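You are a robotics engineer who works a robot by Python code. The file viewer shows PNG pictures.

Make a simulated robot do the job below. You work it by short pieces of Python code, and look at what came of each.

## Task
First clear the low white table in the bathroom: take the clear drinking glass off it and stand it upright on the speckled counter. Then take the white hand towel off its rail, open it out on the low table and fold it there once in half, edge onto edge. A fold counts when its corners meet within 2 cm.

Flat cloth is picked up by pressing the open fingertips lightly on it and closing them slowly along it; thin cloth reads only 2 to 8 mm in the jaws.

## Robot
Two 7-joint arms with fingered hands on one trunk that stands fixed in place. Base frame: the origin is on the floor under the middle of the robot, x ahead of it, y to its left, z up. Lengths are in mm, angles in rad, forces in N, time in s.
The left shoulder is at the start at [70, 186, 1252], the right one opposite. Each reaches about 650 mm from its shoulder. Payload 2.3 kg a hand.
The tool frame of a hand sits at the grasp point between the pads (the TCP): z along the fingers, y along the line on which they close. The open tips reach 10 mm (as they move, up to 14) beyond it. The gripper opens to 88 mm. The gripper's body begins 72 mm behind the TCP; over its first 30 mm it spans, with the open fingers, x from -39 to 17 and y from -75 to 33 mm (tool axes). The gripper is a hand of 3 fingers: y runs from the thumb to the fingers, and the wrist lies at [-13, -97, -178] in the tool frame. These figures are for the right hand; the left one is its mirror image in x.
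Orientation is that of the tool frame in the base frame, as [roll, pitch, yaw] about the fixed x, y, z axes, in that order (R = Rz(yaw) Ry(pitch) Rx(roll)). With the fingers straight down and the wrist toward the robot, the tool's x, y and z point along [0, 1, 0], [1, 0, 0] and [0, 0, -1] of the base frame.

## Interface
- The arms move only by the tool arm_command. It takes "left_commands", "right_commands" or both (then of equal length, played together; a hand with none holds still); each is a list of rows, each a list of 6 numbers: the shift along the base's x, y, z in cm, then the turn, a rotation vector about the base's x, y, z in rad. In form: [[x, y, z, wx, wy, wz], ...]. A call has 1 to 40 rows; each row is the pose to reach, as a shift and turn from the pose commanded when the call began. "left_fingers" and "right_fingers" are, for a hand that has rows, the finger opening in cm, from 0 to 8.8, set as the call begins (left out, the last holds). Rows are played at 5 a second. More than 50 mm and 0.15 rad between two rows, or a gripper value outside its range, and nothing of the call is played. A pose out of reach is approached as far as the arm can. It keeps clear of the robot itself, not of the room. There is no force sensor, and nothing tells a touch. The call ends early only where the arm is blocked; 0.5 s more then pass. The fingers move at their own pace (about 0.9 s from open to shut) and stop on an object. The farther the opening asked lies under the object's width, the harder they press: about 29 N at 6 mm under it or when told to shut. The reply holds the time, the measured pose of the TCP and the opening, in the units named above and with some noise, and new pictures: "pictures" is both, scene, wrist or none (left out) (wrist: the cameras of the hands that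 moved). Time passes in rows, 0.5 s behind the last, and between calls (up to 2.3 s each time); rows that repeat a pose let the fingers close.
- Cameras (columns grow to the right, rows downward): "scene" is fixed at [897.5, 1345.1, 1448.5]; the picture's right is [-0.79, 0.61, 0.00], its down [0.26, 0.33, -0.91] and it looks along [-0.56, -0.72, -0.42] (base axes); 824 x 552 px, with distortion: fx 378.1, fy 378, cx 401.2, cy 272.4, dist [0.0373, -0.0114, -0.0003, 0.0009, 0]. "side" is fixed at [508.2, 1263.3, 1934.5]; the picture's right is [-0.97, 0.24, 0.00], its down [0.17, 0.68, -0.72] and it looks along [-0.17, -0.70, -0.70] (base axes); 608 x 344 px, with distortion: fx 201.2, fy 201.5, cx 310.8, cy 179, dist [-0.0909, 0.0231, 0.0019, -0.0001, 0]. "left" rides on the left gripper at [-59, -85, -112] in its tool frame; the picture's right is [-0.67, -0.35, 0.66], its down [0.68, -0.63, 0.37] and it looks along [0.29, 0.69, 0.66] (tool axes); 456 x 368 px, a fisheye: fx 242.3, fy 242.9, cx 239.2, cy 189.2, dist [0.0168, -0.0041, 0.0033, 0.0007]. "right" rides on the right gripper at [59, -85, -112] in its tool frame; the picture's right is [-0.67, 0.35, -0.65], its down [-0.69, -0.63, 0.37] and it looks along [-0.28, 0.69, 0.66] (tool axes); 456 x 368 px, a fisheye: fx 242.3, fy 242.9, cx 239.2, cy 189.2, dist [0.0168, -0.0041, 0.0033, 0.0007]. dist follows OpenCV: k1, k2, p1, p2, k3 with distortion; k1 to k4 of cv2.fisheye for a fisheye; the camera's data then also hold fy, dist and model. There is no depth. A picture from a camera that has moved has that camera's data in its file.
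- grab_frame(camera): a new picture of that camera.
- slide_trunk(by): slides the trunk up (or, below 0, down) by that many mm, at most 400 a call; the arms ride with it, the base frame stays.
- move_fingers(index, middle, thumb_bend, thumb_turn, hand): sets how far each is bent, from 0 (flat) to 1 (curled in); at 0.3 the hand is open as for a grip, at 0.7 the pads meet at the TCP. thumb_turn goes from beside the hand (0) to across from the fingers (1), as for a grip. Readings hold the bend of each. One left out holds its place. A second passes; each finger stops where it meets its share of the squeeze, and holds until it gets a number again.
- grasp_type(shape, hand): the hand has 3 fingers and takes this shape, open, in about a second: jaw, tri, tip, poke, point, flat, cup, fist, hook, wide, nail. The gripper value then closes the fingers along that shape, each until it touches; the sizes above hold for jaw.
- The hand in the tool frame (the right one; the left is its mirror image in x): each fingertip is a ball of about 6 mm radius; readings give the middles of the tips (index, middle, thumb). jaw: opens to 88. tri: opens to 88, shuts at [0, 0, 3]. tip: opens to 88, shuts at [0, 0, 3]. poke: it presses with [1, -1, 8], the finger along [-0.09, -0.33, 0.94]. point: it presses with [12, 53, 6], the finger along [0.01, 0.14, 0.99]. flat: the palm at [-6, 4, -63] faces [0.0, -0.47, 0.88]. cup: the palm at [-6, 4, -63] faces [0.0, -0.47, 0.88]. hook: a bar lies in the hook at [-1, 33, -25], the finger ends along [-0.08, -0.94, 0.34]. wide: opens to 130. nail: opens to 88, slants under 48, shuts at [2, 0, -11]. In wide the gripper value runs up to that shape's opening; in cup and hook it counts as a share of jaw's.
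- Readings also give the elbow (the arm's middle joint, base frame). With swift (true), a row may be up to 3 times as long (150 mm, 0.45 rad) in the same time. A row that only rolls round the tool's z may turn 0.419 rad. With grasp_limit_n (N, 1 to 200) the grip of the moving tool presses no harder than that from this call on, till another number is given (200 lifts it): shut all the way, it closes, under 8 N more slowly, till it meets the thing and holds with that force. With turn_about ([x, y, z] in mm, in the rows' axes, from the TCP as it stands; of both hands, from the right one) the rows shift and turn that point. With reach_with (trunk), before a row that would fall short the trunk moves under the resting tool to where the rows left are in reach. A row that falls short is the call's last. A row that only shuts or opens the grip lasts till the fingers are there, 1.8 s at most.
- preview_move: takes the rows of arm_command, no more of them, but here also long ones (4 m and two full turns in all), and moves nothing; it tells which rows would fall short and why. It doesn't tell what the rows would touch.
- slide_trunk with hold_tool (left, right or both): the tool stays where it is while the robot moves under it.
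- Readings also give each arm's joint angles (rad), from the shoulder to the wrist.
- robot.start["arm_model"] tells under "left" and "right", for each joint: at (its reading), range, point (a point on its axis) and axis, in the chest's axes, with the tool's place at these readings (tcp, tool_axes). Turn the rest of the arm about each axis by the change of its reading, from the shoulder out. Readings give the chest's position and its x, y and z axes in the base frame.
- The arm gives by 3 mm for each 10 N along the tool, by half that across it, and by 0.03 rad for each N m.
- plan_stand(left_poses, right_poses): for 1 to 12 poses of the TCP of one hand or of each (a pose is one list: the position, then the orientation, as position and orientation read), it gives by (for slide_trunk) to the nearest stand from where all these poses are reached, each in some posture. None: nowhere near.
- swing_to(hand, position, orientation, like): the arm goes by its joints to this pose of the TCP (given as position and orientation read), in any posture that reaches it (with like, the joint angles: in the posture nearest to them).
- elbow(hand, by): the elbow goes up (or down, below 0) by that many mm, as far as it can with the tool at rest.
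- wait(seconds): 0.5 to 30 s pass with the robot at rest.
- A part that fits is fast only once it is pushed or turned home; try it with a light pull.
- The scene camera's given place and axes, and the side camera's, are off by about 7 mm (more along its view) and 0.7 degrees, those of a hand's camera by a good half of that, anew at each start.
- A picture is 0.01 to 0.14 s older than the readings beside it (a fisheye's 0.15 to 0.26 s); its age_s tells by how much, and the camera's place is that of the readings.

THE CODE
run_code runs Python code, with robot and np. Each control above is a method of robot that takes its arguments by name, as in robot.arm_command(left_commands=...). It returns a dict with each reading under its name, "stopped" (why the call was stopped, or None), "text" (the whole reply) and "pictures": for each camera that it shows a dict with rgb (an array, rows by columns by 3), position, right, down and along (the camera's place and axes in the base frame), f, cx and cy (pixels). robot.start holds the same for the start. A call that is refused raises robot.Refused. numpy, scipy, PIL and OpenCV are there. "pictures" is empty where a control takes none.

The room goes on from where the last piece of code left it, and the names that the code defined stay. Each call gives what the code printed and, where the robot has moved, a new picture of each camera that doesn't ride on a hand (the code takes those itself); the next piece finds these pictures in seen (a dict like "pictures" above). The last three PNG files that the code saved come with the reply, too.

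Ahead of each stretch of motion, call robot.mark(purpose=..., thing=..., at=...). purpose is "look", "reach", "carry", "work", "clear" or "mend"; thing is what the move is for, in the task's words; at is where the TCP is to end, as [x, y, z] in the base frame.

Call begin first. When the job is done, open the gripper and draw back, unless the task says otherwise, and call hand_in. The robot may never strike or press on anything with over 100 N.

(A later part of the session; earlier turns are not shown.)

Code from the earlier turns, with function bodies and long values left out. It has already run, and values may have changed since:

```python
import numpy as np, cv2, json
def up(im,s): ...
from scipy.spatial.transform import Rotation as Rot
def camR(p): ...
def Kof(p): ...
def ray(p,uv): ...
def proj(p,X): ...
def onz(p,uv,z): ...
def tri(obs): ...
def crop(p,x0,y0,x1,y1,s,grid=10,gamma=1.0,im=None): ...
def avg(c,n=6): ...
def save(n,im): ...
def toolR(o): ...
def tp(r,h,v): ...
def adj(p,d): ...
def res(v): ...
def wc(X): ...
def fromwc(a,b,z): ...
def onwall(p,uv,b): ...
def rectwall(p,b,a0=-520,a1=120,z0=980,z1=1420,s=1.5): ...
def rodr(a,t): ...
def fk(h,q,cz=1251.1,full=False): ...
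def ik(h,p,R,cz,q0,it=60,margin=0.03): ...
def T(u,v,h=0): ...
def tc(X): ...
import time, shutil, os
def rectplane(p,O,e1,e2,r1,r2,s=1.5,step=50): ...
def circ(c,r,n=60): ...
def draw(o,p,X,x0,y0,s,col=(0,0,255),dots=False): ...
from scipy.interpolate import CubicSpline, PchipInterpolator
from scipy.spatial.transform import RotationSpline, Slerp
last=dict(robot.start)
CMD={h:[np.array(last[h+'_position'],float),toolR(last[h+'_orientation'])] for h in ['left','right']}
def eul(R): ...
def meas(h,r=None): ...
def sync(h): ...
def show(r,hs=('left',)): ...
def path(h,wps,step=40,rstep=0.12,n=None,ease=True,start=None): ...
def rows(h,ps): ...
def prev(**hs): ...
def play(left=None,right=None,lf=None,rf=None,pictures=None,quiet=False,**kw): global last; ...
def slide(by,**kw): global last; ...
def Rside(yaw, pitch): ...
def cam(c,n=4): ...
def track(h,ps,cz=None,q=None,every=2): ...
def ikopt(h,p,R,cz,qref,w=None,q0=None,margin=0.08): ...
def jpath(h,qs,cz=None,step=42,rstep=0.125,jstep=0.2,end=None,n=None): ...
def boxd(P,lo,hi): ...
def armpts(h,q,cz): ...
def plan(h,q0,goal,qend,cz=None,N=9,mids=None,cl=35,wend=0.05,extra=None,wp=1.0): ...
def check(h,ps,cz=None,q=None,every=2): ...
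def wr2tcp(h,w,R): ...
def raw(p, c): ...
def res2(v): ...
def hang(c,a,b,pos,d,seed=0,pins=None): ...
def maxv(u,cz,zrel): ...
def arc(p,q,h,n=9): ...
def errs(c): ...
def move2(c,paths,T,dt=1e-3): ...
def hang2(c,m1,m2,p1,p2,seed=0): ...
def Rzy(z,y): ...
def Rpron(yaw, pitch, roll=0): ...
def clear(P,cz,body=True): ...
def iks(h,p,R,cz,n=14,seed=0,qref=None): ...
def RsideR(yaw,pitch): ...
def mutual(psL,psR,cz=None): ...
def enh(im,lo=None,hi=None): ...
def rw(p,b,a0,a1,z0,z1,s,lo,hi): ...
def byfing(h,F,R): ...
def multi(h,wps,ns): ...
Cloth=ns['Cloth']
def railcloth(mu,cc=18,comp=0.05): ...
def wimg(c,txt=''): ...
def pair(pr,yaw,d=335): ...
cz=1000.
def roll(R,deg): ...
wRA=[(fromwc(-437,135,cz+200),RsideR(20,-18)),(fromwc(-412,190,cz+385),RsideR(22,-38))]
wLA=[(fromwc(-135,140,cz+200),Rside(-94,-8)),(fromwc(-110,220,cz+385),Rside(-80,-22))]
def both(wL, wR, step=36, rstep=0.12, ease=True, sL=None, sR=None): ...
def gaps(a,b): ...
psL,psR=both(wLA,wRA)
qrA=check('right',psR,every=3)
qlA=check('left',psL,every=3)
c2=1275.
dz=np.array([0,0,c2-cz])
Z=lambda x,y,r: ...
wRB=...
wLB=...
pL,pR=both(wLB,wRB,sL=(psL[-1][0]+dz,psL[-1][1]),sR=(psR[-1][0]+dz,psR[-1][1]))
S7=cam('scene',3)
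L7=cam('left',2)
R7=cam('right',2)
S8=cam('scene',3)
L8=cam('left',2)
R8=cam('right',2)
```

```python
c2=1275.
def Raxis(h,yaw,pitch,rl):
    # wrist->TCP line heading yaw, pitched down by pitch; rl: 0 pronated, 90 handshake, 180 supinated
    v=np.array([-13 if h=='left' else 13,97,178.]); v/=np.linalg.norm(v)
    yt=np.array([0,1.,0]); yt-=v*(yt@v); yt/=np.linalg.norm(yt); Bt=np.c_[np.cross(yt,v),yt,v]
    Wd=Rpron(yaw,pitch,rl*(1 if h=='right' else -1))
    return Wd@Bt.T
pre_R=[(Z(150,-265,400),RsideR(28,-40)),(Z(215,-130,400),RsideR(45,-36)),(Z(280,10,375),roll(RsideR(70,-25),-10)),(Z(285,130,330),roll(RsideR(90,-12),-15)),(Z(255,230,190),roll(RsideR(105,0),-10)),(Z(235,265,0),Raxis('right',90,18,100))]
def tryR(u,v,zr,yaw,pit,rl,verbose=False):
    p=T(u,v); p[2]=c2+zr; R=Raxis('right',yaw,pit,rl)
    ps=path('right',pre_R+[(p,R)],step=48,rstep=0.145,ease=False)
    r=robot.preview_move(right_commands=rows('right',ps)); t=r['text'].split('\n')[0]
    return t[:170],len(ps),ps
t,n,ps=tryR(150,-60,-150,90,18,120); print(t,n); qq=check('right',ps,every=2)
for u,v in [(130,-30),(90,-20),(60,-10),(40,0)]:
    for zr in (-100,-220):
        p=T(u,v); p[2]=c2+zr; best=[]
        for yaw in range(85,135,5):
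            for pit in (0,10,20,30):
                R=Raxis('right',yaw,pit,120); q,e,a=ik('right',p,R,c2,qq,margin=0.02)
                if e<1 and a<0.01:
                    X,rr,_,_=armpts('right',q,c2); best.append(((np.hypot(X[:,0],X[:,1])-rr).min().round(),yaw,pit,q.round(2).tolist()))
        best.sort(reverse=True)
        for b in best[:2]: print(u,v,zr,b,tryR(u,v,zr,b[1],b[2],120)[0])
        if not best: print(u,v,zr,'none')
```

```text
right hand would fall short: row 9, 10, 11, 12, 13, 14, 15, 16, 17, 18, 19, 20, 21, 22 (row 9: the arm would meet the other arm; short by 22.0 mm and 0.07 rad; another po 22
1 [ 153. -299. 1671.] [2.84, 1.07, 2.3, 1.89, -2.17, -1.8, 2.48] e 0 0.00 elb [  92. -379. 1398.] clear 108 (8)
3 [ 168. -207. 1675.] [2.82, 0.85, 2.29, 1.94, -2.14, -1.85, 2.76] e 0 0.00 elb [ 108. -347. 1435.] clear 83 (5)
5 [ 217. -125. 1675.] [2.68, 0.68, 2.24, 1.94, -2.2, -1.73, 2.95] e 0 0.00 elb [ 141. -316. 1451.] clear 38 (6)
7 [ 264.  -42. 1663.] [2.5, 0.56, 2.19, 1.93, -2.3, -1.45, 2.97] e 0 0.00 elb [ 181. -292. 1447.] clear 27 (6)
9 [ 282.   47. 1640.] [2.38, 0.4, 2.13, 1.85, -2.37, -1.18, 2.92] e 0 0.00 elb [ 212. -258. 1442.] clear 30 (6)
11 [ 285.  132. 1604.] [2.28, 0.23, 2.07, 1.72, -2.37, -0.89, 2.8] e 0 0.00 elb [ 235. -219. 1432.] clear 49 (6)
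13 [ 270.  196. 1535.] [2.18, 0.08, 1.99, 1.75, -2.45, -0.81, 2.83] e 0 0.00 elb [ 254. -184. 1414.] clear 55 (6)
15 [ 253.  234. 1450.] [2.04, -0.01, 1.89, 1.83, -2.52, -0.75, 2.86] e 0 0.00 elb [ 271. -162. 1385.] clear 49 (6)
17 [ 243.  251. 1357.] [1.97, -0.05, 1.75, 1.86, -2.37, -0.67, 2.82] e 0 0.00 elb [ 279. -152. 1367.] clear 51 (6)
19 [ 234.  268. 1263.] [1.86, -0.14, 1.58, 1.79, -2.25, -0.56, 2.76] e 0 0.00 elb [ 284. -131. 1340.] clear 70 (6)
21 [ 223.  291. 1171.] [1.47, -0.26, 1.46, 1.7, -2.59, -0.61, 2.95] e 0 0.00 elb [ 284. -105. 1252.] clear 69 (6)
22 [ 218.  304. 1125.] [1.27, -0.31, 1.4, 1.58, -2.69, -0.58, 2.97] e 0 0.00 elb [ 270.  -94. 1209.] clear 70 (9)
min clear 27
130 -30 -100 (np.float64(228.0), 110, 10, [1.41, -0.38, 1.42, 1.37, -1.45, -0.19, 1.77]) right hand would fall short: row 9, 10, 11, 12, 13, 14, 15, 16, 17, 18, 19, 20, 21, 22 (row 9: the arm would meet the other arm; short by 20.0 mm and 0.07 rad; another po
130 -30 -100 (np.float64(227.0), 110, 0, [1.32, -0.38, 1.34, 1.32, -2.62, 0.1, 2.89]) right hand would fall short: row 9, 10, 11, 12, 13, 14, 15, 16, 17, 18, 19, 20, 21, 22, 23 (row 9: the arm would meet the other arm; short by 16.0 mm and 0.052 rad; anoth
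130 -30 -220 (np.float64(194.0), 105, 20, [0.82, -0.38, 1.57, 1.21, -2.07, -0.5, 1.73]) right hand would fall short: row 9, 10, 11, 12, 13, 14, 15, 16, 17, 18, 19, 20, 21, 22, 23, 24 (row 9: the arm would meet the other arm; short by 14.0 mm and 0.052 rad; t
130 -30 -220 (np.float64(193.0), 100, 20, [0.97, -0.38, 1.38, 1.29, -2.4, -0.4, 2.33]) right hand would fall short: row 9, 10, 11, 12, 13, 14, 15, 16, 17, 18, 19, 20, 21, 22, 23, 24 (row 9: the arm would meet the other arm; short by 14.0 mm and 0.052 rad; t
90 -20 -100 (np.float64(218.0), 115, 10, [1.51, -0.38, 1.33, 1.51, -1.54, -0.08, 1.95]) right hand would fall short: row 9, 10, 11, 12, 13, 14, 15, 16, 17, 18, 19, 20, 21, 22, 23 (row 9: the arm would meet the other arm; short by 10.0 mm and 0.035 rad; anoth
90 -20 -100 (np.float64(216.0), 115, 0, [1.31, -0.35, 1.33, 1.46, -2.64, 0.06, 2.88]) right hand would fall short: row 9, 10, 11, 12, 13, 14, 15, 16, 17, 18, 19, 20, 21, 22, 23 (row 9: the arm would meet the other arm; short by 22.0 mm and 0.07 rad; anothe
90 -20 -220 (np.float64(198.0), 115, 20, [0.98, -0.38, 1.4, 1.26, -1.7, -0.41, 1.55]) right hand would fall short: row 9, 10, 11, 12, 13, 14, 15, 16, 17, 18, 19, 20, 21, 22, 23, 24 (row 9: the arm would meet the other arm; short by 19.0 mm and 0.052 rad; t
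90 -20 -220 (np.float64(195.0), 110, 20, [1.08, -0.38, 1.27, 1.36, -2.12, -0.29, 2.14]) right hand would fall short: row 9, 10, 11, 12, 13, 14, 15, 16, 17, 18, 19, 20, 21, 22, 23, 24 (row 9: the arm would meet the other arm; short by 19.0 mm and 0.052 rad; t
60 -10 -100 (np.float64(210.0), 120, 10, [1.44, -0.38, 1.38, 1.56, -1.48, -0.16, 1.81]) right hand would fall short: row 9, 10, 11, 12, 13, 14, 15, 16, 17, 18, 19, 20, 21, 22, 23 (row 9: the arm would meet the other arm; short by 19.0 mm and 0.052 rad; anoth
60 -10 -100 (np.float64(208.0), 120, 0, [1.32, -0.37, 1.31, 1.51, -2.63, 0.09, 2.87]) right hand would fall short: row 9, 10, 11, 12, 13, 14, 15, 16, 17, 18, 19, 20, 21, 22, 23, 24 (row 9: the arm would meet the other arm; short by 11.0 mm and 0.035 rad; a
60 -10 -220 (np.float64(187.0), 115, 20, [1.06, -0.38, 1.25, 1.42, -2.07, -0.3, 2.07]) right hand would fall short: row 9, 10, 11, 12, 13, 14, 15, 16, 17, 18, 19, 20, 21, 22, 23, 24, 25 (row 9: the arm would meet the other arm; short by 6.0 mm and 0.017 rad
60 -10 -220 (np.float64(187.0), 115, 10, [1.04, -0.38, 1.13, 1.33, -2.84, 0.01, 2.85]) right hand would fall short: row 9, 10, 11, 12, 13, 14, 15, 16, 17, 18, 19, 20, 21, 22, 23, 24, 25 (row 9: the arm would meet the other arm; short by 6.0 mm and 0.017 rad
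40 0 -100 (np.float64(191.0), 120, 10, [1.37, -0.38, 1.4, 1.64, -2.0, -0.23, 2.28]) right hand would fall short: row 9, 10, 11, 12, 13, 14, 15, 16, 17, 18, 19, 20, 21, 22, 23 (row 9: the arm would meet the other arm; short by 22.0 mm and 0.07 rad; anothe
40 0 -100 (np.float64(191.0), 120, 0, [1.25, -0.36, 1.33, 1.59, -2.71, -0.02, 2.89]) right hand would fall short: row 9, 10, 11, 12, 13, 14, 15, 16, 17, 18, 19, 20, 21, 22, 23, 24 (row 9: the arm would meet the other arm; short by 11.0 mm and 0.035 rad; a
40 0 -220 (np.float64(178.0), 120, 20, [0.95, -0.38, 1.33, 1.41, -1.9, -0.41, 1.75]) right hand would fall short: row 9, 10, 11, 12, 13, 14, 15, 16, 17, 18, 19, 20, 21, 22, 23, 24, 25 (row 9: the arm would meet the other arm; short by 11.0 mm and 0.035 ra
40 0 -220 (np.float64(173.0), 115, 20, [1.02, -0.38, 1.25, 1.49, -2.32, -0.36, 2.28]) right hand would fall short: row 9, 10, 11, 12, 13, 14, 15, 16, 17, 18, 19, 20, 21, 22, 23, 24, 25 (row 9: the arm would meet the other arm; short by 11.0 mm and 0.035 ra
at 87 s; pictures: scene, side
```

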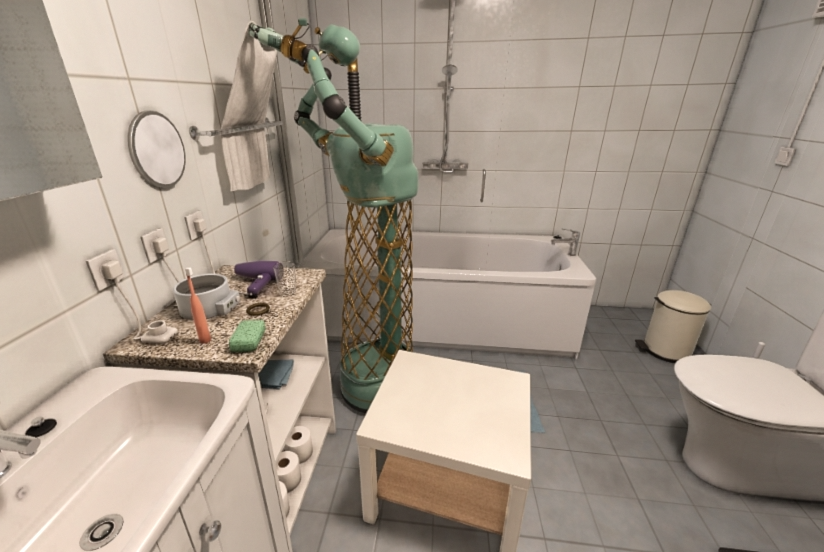

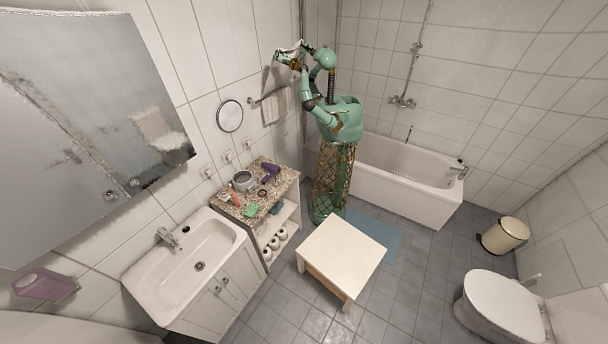

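```python
def Tz(u,v,z): p=T(u,v); p[2]=z; return p
def Lof(pr,yaw,d=305,dz=0): return np.array(pr)+[d*np.cos(np.radians(yaw)),d*np.sin(np.radians(yaw)),dz]
kR=[(Z(135,-275,405),RsideR(22,-42)),(Z(205,-140,405),RsideR(42,-38)),(Z(280,0,380),roll(RsideR(68,-26),-15)),(Z(285,125,335),roll(RsideR(90,-12),-20)),(Z(255,225,190),Raxis('right',85,0,70)),(Z(240,258,0),Raxis('right',90,20,90))]
kL=[(Lof(kR[0][0],60),Rside(-70,-26)),(Lof(kR[1][0],70),Rside(-52,-22)),(Lof(kR[2][0],74),Rside(-32,-10)),(Lof(kR[3][0],68),Rside(-18,5)),(Lof(kR[4][0],60),Rside(-15,30)),(Lof(kR[5][0],54),Rside(-15,55))]
def tryB(u,v,zr,yaw,pit,rl,lyaw=48,RL=None,chk=False):
    p=Tz(u,v,c2+zr); RL=Rside(-15,70) if RL is None else RL
    a,b=both(kL+[(Lof(p,lyaw),RL)],kR+[(p,Raxis('right',yaw,pit,rl))],step=46,rstep=0.14)
    r=robot.preview_move(left_commands=rows('left',a),right_commands=rows('right',b))
    if chk: print(gaps(a,b)); check('right',b,every=3); check('left',a,every=3); print(mutual(a,b))
    return [t[:230] for t in r['text'].split('\n') if 'fingertips' not in t],len(a)
print(tryB(150,-60,-150,95,20,100,chk=True))
for arg in [(130,-30,-220,105,20),(90,-20,-220,113,20),(60,-10,-220,117,20),(40,0,-220,120,20),(60,-10,-160,118,15),(60,-15,-260,115,22)]:
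    print(arg,tryB(*arg,110))
```

```text
[307, 303, 303, 308, 308, 306, 305, 305, 304, 304, 306, 307, 307, 305, 303, 304, 305, 305, 304, 305, 305, 305, 305, 305, 305, 305, 305]
1 [ 158. -335. 1665.] [2.81, 1.18, 2.3, 1.87, -2.17, -1.74, 2.38] e 0 0.00 elb [  89. -391. 1378.] clear 97 (8)
4 [ 139. -253. 1680.] [2.9, 0.91, 2.27, 1.9, -2.23, -1.92, 2.61] e 0 0.00 elb [  92. -355. 1429.] clear 105 (6)
7 [ 205. -140. 1680.] [2.72, 0.68, 2.25, 1.93, -2.24, -1.79, 2.93] e 0 0.00 elb [ 135. -315. 1454.] clear 37 (6)
10 [ 273.  -28. 1662.] [2.46, 0.54, 2.15, 1.94, -2.41, -1.39, 2.94] e 0 0.00 elb [ 190. -287. 1443.] clear 29 (6)
13 [ 285.   94. 1626.] [2.32, 0.31, 2.08, 1.79, -2.45, -0.99, 2.84] e 0 0.00 elb [ 226. -238. 1436.] clear 39 (7)
16 [ 273.  184. 1549.] [2.24, 0.16, 1.95, 1.69, -2.3, -0.64, 2.59] e 0 0.00 elb [ 244. -202. 1425.] clear 68 (7)
19 [ 251.  233. 1430.] [2.18, 0.06, 1.76, 1.73, -2.11, -0.47, 2.41] e 0 0.00 elb [ 256. -177. 1410.] clear 64 (6)
22 [ 242.  253. 1298.] [1.98, -0.06, 1.61, 1.8, -2.14, -0.53, 2.51] e 0 0.00 elb [ 278. -149. 1367.] clear 71 (6)
25 [ 226.  288. 1171.] [1.56, -0.25, 1.43, 1.66, -2.51, -0.51, 2.64] e 0 0.00 elb [ 286. -107. 1269.] clear 82 (6)
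27 [ 218.  304. 1125.] [1.39, -0.33, 1.35, 1.52, -2.61, -0.44, 2.64] e 0 0.00 elb [ 275.  -91. 1233.] clear 80 (9)
min clear 26
1 [ 347.  -93. 1665.] [2.25, 0.09, 2.28, 1.35, -2.35, -1.04, 2.7] e 0 0.00 elb [ 239.  190. 1432.] clear 75 (6)
4 [ 289.   17. 1680.] [2.38, 0.38, 2.38, 1.66, -2.26, -1.41, 2.76] e 0 0.00 elb [ 209.  255. 1445.] clear 42 (6)
7 [ 309.  146. 1680.] [2.38, 0.68, 2.42, 1.64, -2.14, -1.5, 2.47] e 0 0.00 elb [ 187.  317. 1424.] clear 117 (6)
10 [ 354.  266. 1662.] [2.4, 0.84, 2.35, 1.43, -2.15, -1.53, 2.08] e 0 0.00 elb [ 169.  346. 1408.] clear 181 (9)
13 [ 393.  380. 1626.] [2.45, 0.89, 2.24, 1.09, -2.24, -1.5, 1.67] e 0 0.00 elb [ 160.  352. 1406.] clear 207 (8)
16 [ 404.  458. 1549.] [2.43, 0.99, 2.16, 0.94, -2.25, -1.54, 1.36] e 0 0.00 elb [ 153.  367. 1391.] clear 217 (8)
19 [ 410.  493. 1430.] [2.18, 1.24, 2.1, 1.19, -2.16, -1.58, 1.3] e 0 0.00 elb [ 139.  396. 1338.] clear 240 (8)
22 [ 418.  502. 1298.] [1.88, 1.45, 1.95, 1.43, -2.08, -1.46, 1.36] e 0 0.00 elb [ 114.  411. 1298.] clear 246 (8)
25 [ 422.  521. 1171.] [1.62, 1.49, 1.74, 1.43, -2.11, -1.22, 1.42] e 0 0.00 elb [ 110.  412. 1281.] clear 233 (1)
27 [ 422.  531. 1125.] [1.53, 1.45, 1.67, 1.35, -2.12, -1.13, 1.43] e 0 0.00 elb [ 120.  411. 1276.] clear 232 (5)
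min clear 29
[224, 218, 215, 220, 221, 220, 220, 220, 222, 225, 227, 221, 213, 201, 192, 179, 170, 158, 149, 143, 141, 142, 144, 142, 142, 144, 146]
(['every row is in reach'], 27)
(130, -30, -220, 105, 20) (["right hand would fall short: row 27, 28 (row 27: the arm would meet the robot's body; short by 7.0 mm and 0.017 rad; the last pose is in reach with the trunk moved by -100.0 mm; with reach_with the robot looks for a place from whi"], 28)
(90, -20, -220, 113, 20) (["right hand would fall short: row 29 (row 29: the arm would meet the robot's body; short by 18.0 mm and 0.035 rad; the last pose is in reach with the trunk moved by -50.0 mm; with reach_with the robot looks for a place from which t"], 29)
(60, -10, -220, 117, 20) (["right hand would fall short: row 28, 29 (row 28: the arm would meet the robot's body; short by 6.0 mm and 0.017 rad; the last pose is in reach with the trunk moved by -50.0 mm; with reach_with the robot looks for a place from whic"], 29)
(40, 0, -220, 120, 20) (["right hand would fall short: row 28, 29 (row 28: the arm would meet the robot's body; short by 15.0 mm and 0.017 rad; no clear posture reaches the last pose from here; with reach_with the robot looks for a place from which the row"], 29)
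(60, -10, -160, 118, 15) (['every row is in reach'], 28)
(60, -15, -260, 115, 22) (["right hand would fall short: row 29, 30 (row 29: the arm would meet the robot's body; short by 16.0 mm and 0.017 rad; the last pose is in reach with the trunk moved by -50.0 mm; with reach_with the robot looks for a place from whi"], 30)
at 87 s; pictures: scene, side
```

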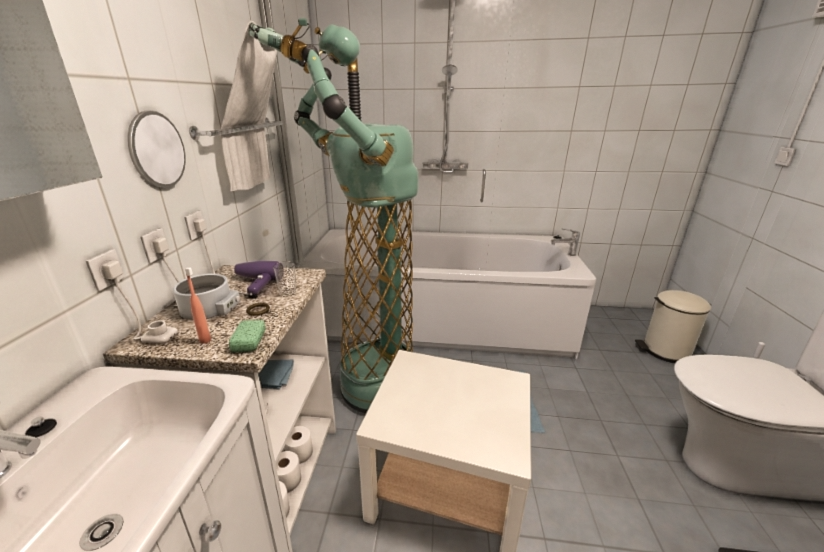

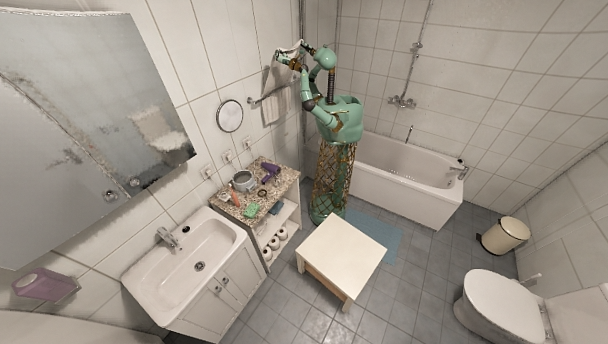

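```python
psL,psR=both(kL[:4],kR[:4],step=32,rstep=0.1); print(len(psL),gaps(psL,psR))
r=prev(left=psL,right=psR)
if 'every row' in r['text']:
    robot.mark(purpose='carry',thing='white hand towel',at=list(map(float,psL[-1][0])))
    r=play(left=psL,right=psR,pictures='scene')
    seq=[r['pictures']['scene']]+[robot.grab_frame(camera='scene')['pictures']['scene'] for _ in range(5)]
    print(last['left_fingertips'],last['right_fingertips'])
    save('b.png',np.hstack([crop(p,200,0,360,260,2,grid=0) for p in seq]))
    L9=cam('left',2); R9=cam('right',2)
    save('a.png',np.hstack([crop(L9,0,0,456,368,2),crop(R9,0,0,456,368,2)]))
```

```text
21 [308, 305, 303, 302, 306, 309, 308, 307, 306, 305, 305, 304, 304, 304, 304, 306, 306, 306, 306, 305, 305]
every row is in reach
left fingertips at the last pose, as now bent (base frame): [[403.0, 410.0, 1616.0], [400.0, 406.0, 1601.0], [399.0, 401.0, 1611.0]]
right fingertips at the last pose, as now bent (base frame): [[286.0, 127.0, 1615.0], [290.0, 131.0, 1602.0], [281.0, 128.0, 1608.0]]
left p [ 397.7  408.1 1609.7] err [-1.6  0.3 -0.3] rot err 0.003 w 0.1 q [2.567, 0.958, 1.983, 1.077, -2.152, -1.461, 1.66] elbow [143.1, 361.0, 1405.7]
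right p [ 286.5  126.2 1609. ] err [ 1.5  1.2 -1. ] rot err 0.009 w 0.0 q [2.272, 0.276, 2.059, 1.772, -2.449, -0.86, 2.791] elbow [237.0, -226.5, 1431.8]
t 92.8 chest [4.4, 3.0, 1278.3] stopped None
[[-6.0, 2.6, 4.2], [9.0, -2.6, 3.3], [-1.1, -4.6, 2.4]] [[4.6, -0.1, 3.4], [-9.4, -0.2, 4.0], [-0.7, -5.4, 3.4]]
at 98 s; pictures: scene, side, b.png, a.png
```

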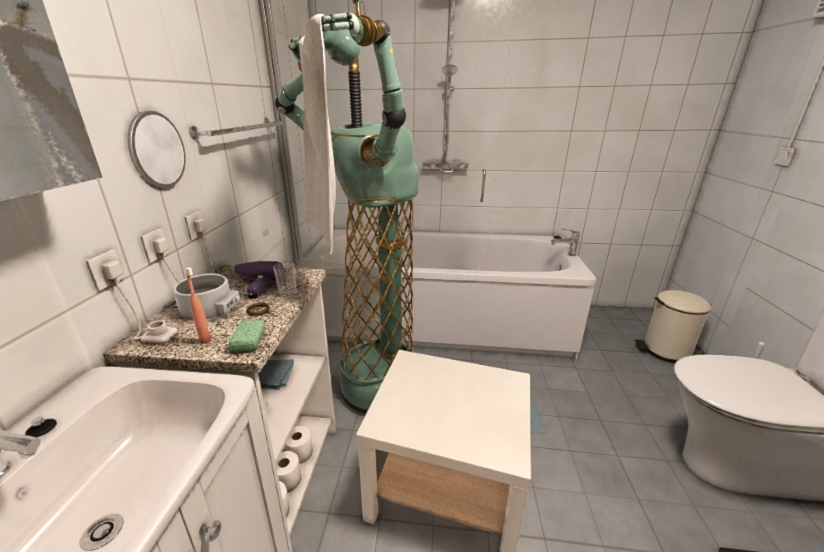

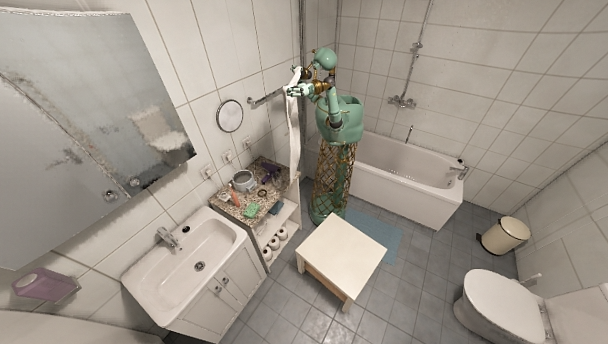

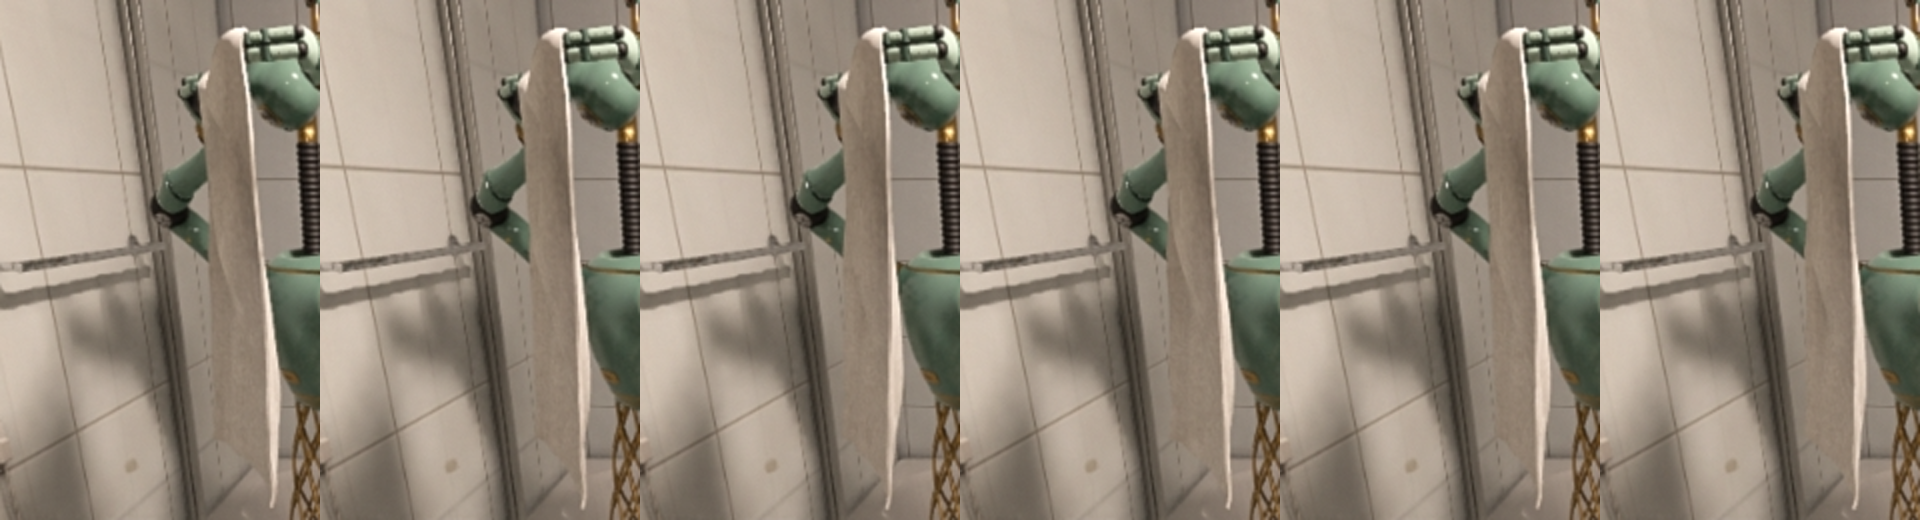

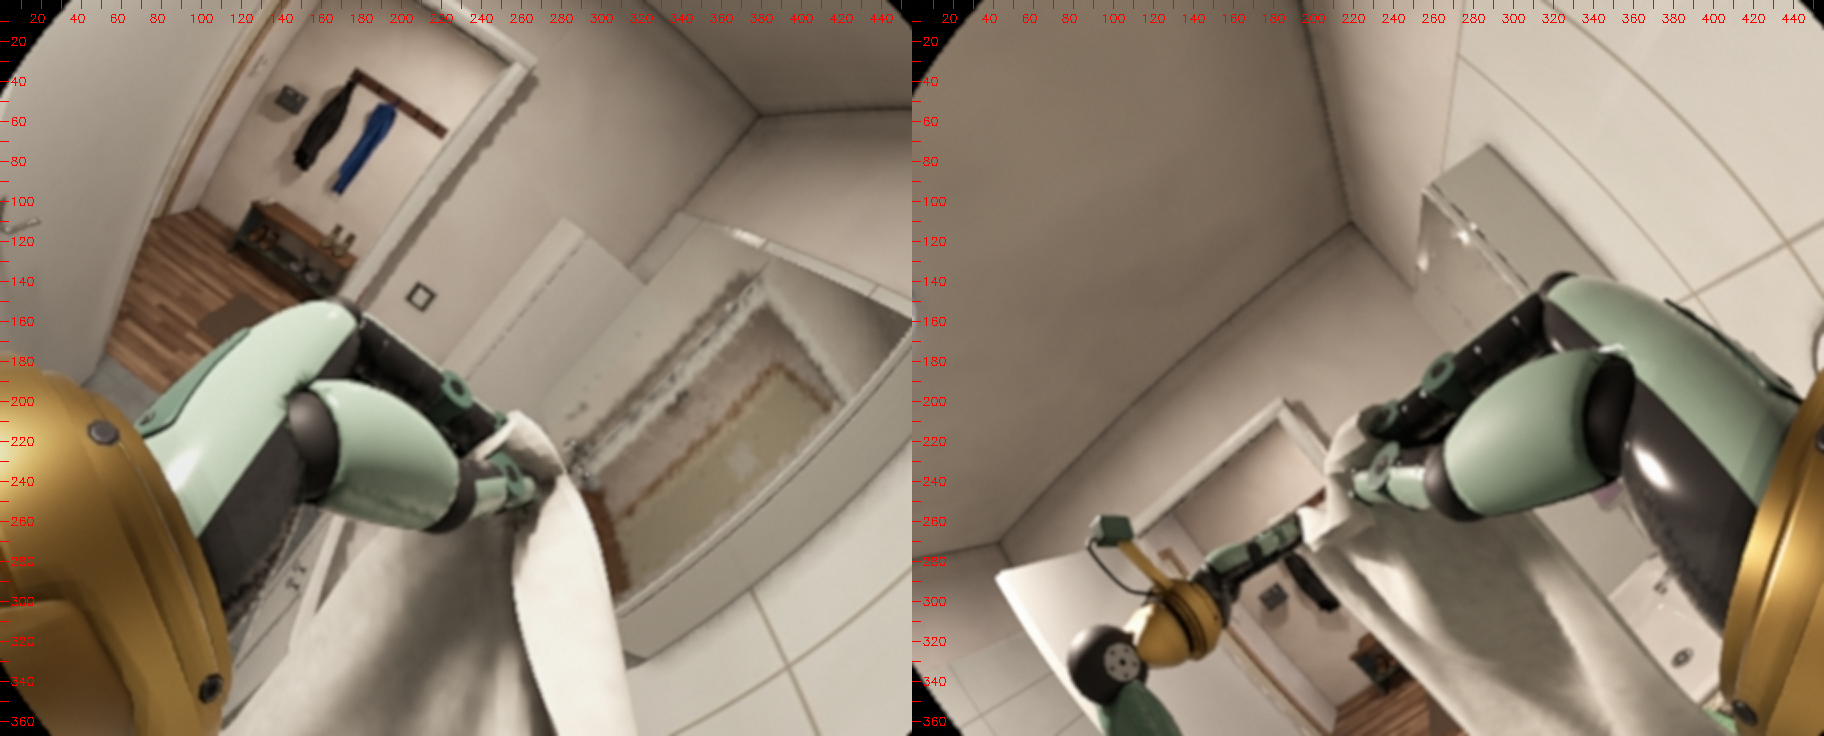

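```python
S9=cam('scene',6); D9=cam('side',6)
save('a.png',np.hstack([crop(S9,270,0,370,300,4),crop(D9,270,55,330,205,8)]))
pl,pr=meas('left')[0],meas('right')[0]
for z in (1050,1030,1010,990): print(z,proj(S9,[pl[0]+8,pl[1]+18,z]),proj(S9,[pr[0],pr[1]-15,z]),proj(D9,[pl[0]+8,pl[1]+18,z]))
```

```text
1050 [337.9 250.1] [323.5 218.4] [293.2 184.7]
1030 [338.4 256.4] [324.  223.6] [293.4 187. ]
1010 [338.9 262.6] [324.4 228.7] [293.6 189.2]
990 [339.4 268.8] [324.9 233.8] [293.8 191.4]
at 98 s; pictures: a.png
```

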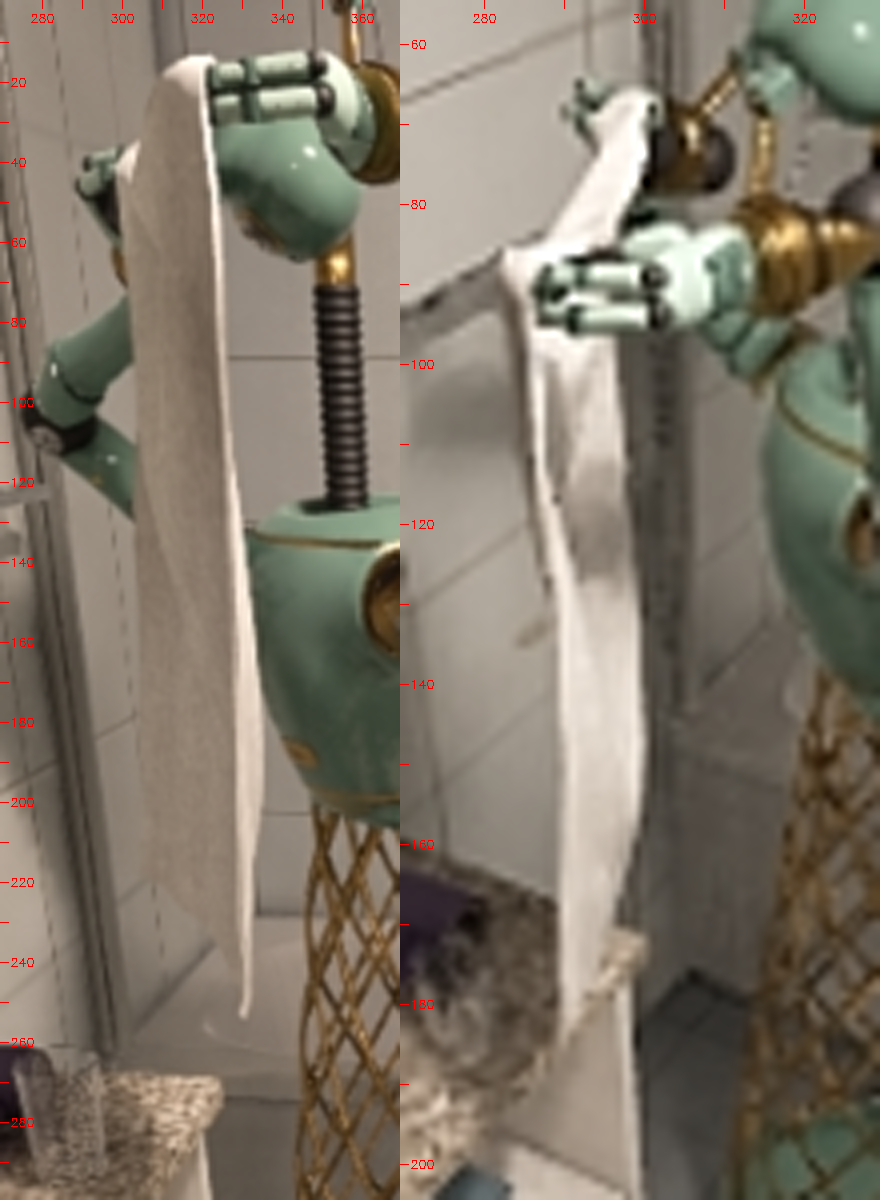

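```python
def landsim(seq,mu,cc,comp,pr=(42,-12),fl=(25,540)):
    c=Cloth(L=600,c=cc,comp=comp,mu=mu,mus=0.4); k=c.corners()
    def LR(ang,h): return [pr[0],pr[1],h],[pr[0]+340*np.cos(np.radians(ang)),pr[1]+340*np.sin(np.radians(ang)),h]
    hang2(c,(0,600),(350,600),*LR(seq[0][0],640)); c.drag=3; a0,h0=seq[0][0],640
    for a,h in seq:
        n=4; A=[LR(a0+(a-a0)*t,h0+(h-h0)*t) for t in np.linspace(0,1,n+1)[1:]]
        move2(c,[[x for x,y in A],[y for x,y in A]],max(0.5,abs(h-h0)/220,abs(a-a0)*6/250)); a0,h0=a,h
    c.grab(k[2]); c.run(0.4); ims=[c.img(txt='pile mu%.1f'%mu)]
    c.move([[50,200,100],[fl[0],fl[1],20]],speed=300); c.drop(0.3); ims.append(c.img(txt='FL'))
    return c,ims
t0=time.time(); rws=[]
for seq in ([(4,600),(20,555),(20,420),(50,400),(50,40)],[(22,600),(36,555),(36,420),(58,400),(58,40)]):
    ims=[]
    for mu,cc,comp in [(0.35,20,0.1),(0.7,24,0.0)]:
        c,im=landsim(seq,mu,cc,comp); ims+=im
    rws.append(np.hstack(ims)); print(time.time()-t0)
save('a.png',np.vstack(rws))
```

```text
19.638213634490967
38.843231439590454
at 98 s; pictures: a.png
```

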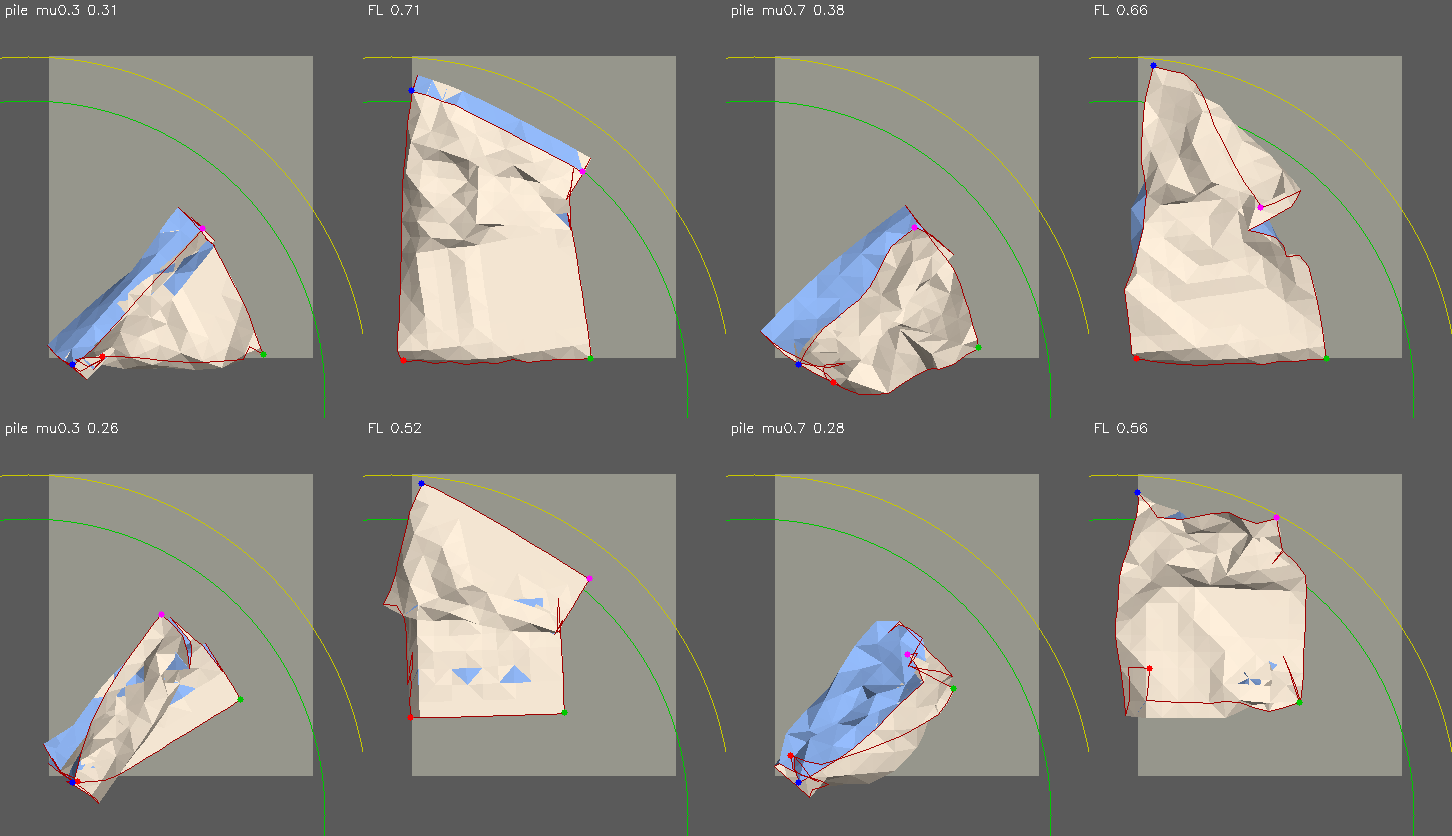

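```python
c2=1277.; sync('left'); sync('right')
for rl in (150,130,110):
    pR_=Tz(55,-7,c2-160); RRl=Raxis('right',119,15,rl); RLl=Rside(-15,70)
    kk=[(Z(255,228,190),Raxis('right',85,0,72)),(Z(238,260,10),Raxis('right',91,18,95)),(Z(195,285,-130),Raxis('right',102,18,(rl+95)/2)),(pR_,RRl)]
    ll=[(Lof(kk[0][0],60),Rside(-15,30)),(Lof(kk[1][0],52),Rside(-15,52)),(Lof(kk[2][0],44),Rside(-15,65)),(Lof(pR_,40),RLl)]
    psL,psR=both(ll,kk,step=34,rstep=0.11); r=prev(left=psL,right=psR); print(rl,len(psL),gaps(psL,psR)); check('right',psR,every=4); print(mutual(psL,psR))
    if 'every row' in r['text']: break
```

```text
every row is in reach
left fingertips at the last pose, as now bent (base frame): [[351.0, 491.0, 1116.0], [336.0, 490.0, 1112.0], [344.0, 484.0, 1115.0]]
right fingertips at the last pose, as now bent (base frame): [[111.0, 297.0, 1121.0], [101.0, 289.0, 1114.0], [106.0, 291.0, 1123.0]]
150 22 [303, 304, 305, 306, 306, 305, 304, 304, 305, 306, 306, 304, 303, 302, 302, 304, 306, 307, 307, 306, 305, 305]
1 [ 283.  138. 1598.] [2.25, 0.24, 2.03, 1.75, -2.45, -0.82, 2.77] e 0 0.00 elb [ 240. -220. 1430.] clear 54 (7)
5 [ 260.  216. 1497.] [2.22, 0.1, 1.85, 1.69, -2.22, -0.52, 2.52] e 0 0.00 elb [ 250. -187. 1422.] clear 79 (9)
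9 [ 246.  247. 1372.] [2.08, -0.01, 1.7, 1.77, -2.13, -0.5, 2.53] e 0 0.00 elb [ 268. -162. 1393.] clear 67 (6)
13 [ 230.  268. 1244.] [1.78, -0.14, 1.54, 1.77, -2.23, -0.49, 2.65] e 0 0.00 elb [ 289. -131. 1325.] clear 80 (6)
17 [ 188.  286. 1142.] [1.42, -0.26, 1.36, 1.62, -2.27, -0.34, 2.72] e 0 0.00 elb [ 282. -104. 1243.] clear 80 (6)
21 [ 118.  293. 1117.] [1.24, -0.37, 1.33, 1.5, -1.6, -0.31, 2.23] e 0 0.00 elb [ 263.  -82. 1207.] clear 62 (9)
22 [ 110.  294. 1117.] [1.18, -0.37, 1.36, 1.5, -1.6, -0.36, 2.21] e 0 0.00 elb [ 258.  -82. 1195.] clear 57 (9)
min clear 54
[200, 196, 186, 177, 169, 157, 151, 145, 141, 138, 138, 140, 141, 143, 146, 147, 146, 146, 145, 143, 140, 139]
at 98 s; pictures: scene, side
```

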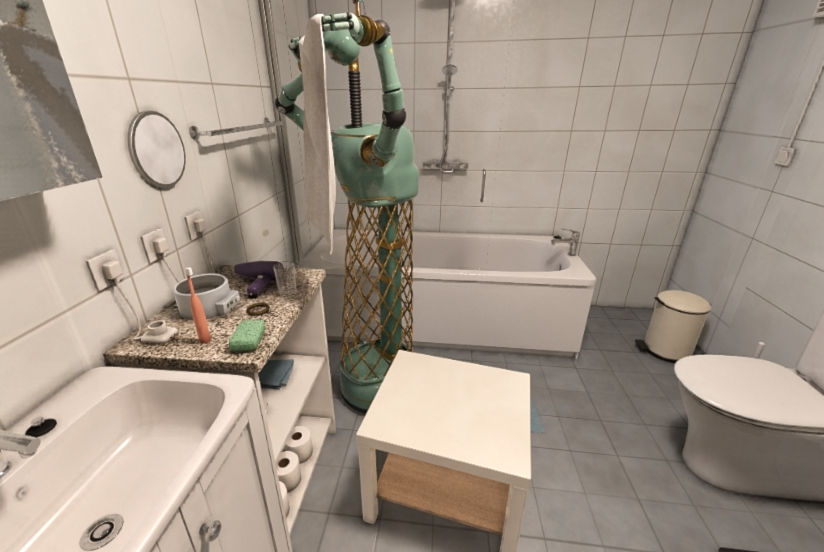

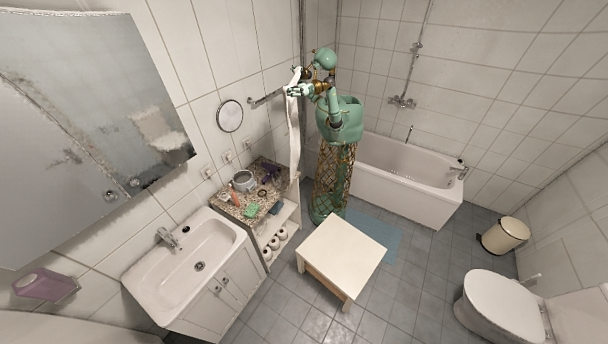

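```python
ll=[(Lof(kk[0][0],60,304),Rside(-15,30)),(Lof(kk[1][0],52,302),Rside(-15,52)),(Lof(kk[2][0],44,300),Rside(-15,65)),(Lof(pR_,41,298),RLl)]
psL,psR=both(ll,kk,step=34,rstep=0.11); r=prev(left=psL,right=psR)
if 'every row' in r['text']:
    robot.mark(purpose='carry',thing='white hand towel',at=list(map(float,psL[-1][0])))
    play(left=psL,right=psR)
    print(last['left_fingertips'],last['right_fingertips'])
    SA=cam('scene',4); DA=cam('side',4); LA=cam('left',2); RA=cam('right',2)
    save('a.png',np.hstack([crop(LA,0,0,456,368,2),crop(RA,0,0,456,368,2)]))
    save('b.png',np.hstack([crop(SA,310,130,450,450,3.5),crop(DA,275,100,375,260,7)]))
```

```text
every row is in reach
left fingertips at the last pose, as now bent (base frame): [[343.0, 490.0, 1116.0], [327.0, 489.0, 1112.0], [336.0, 484.0, 1115.0]]
right fingertips at the last pose, as now bent (base frame): [[111.0, 297.0, 1121.0], [101.0, 289.0, 1114.0], [106.0, 291.0, 1123.0]]
left p [ 335.3  490.2 1117. ] err [0.5 1.2 0. ] rot err 0.005 w 0.1 q [1.768, 1.881, 1.45, 1.997, -2.224, -1.271, 1.613] elbow [22.8, 411.7, 1262.9]
right p [ 110.1  292.7 1118. ] err [ 0.2 -0.8  1. ] rot err 0.006 w 0.0 q [1.279, -0.363, 1.3, 1.562, -1.63, -0.267, 2.332] elbow [266.5, -85.5, 1211.2]
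t 103.5 chest [3.0, 5.5, 1276.0] stopped None
[[-6.9, 4.0, 3.6], [8.6, -3.1, 2.8], [-1.0, -3.0, 1.6]] [[4.9, -0.7, 3.0], [-9.4, -0.2, 4.0], [-0.7, -5.4, 3.4]]
at 107 s; pictures: scene, side, a.png, b.png
```

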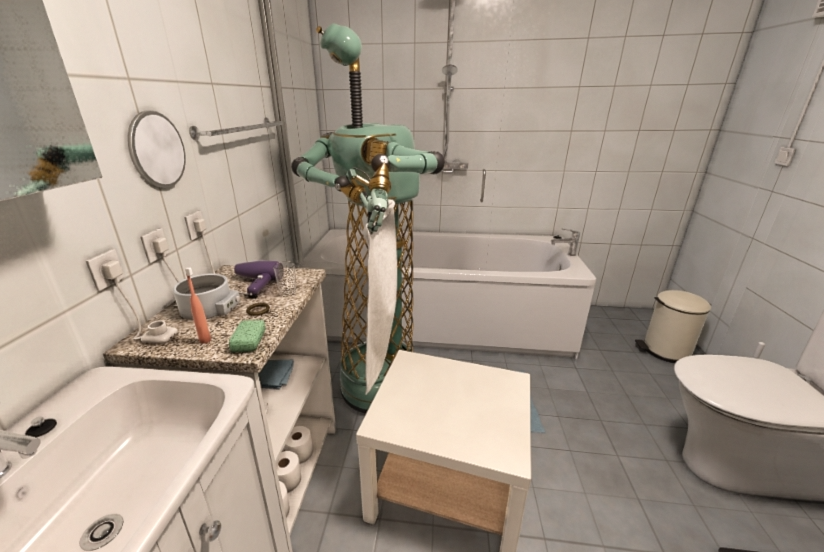

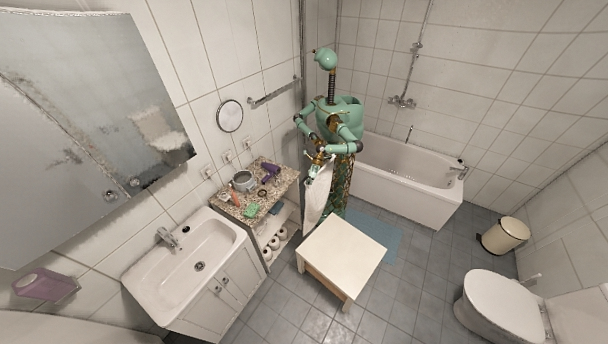

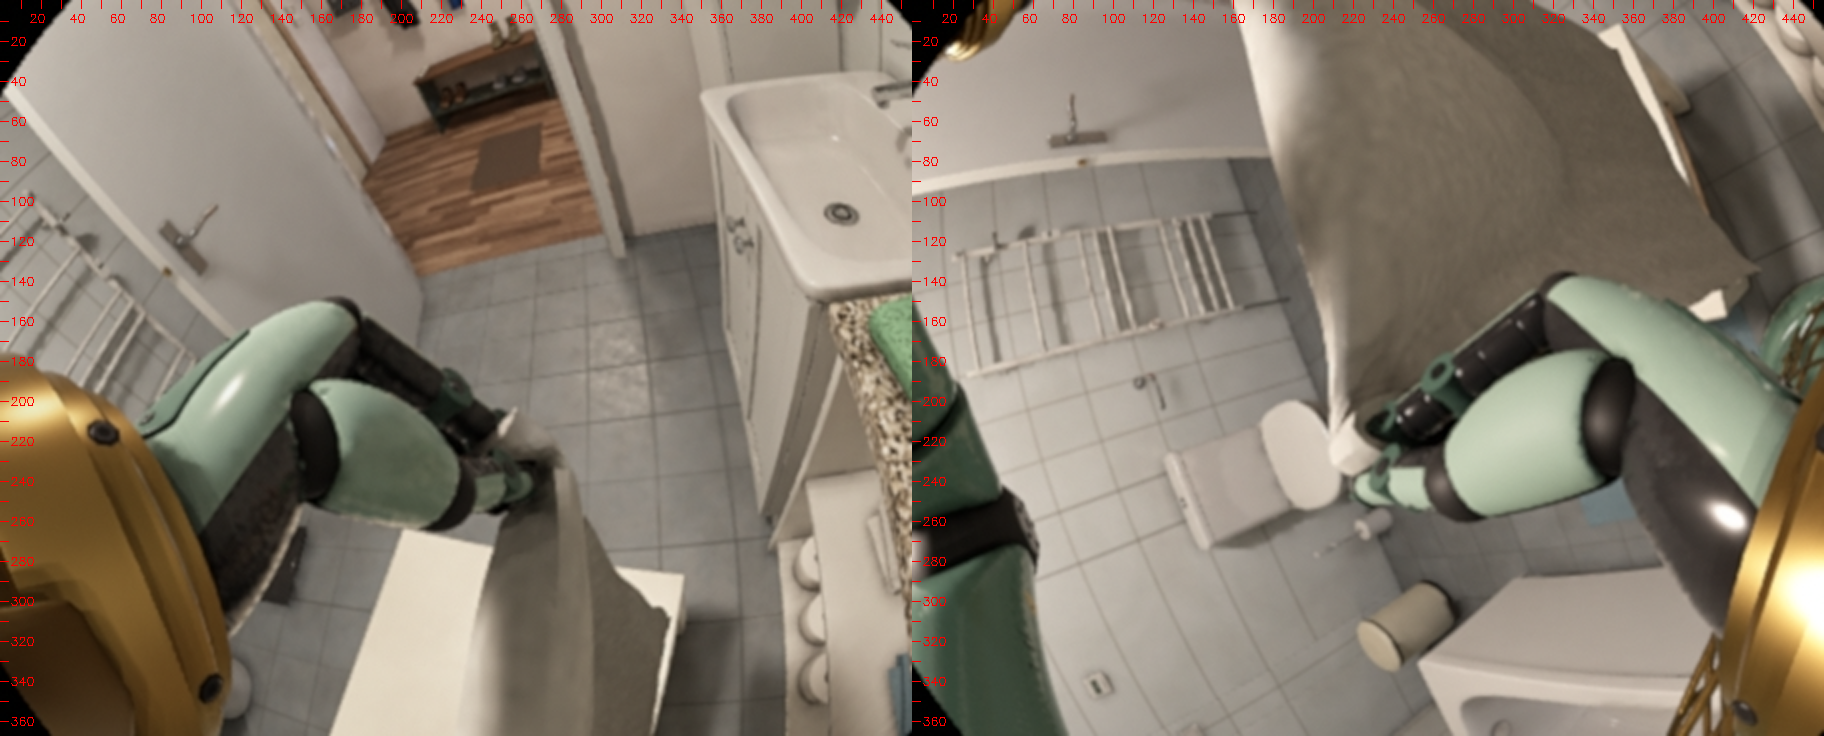

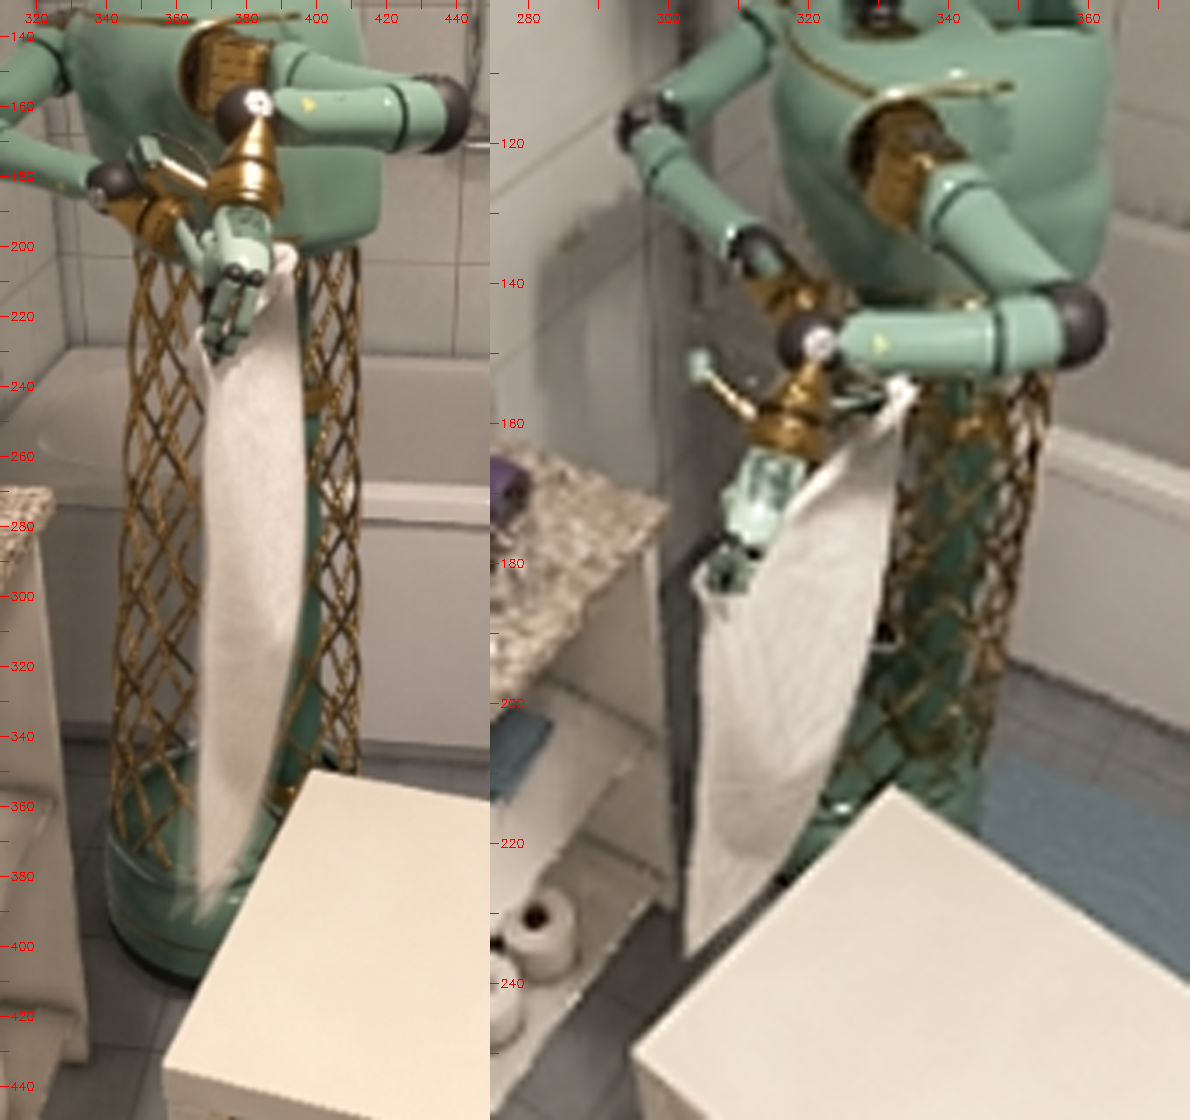

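```python
SA=cam('scene',4); DA=cam('side',4); LA=cam('left',3); RA=cam('right',3)
def tabl(o,p,x0,y0,s,h=0):
    draw(o,p,np.array([T(u,0,h) for u in np.linspace(0,479,30)]+[T(479,v,h) for v in np.linspace(0,548,30)]+[T(u,548,h) for u in np.linspace(479,0,30)]+[T(0,v,h) for v in np.linspace(548,0,30)]),x0,y0,s)
a=crop(SA,340,290,420,410,7); b=crop(DA,290,195,340,255,14); c_=crop(LA,290,260,370,368,7); d=crop(RA,320,0,450,170,5)
tabl(c_,LA,290,260,7); tabl(d,RA,320,0,5)
def hs(*ims):
    H=max(i.shape[0] for i in ims); return np.hstack([np.pad(i,((0,H-i.shape[0]),(0,4),(0,0))) for i in ims])
save('a.png',hs(a,b)); save('b.png',hs(c_,d))
```

```text
at 107 s; pictures: a.png, b.png
```

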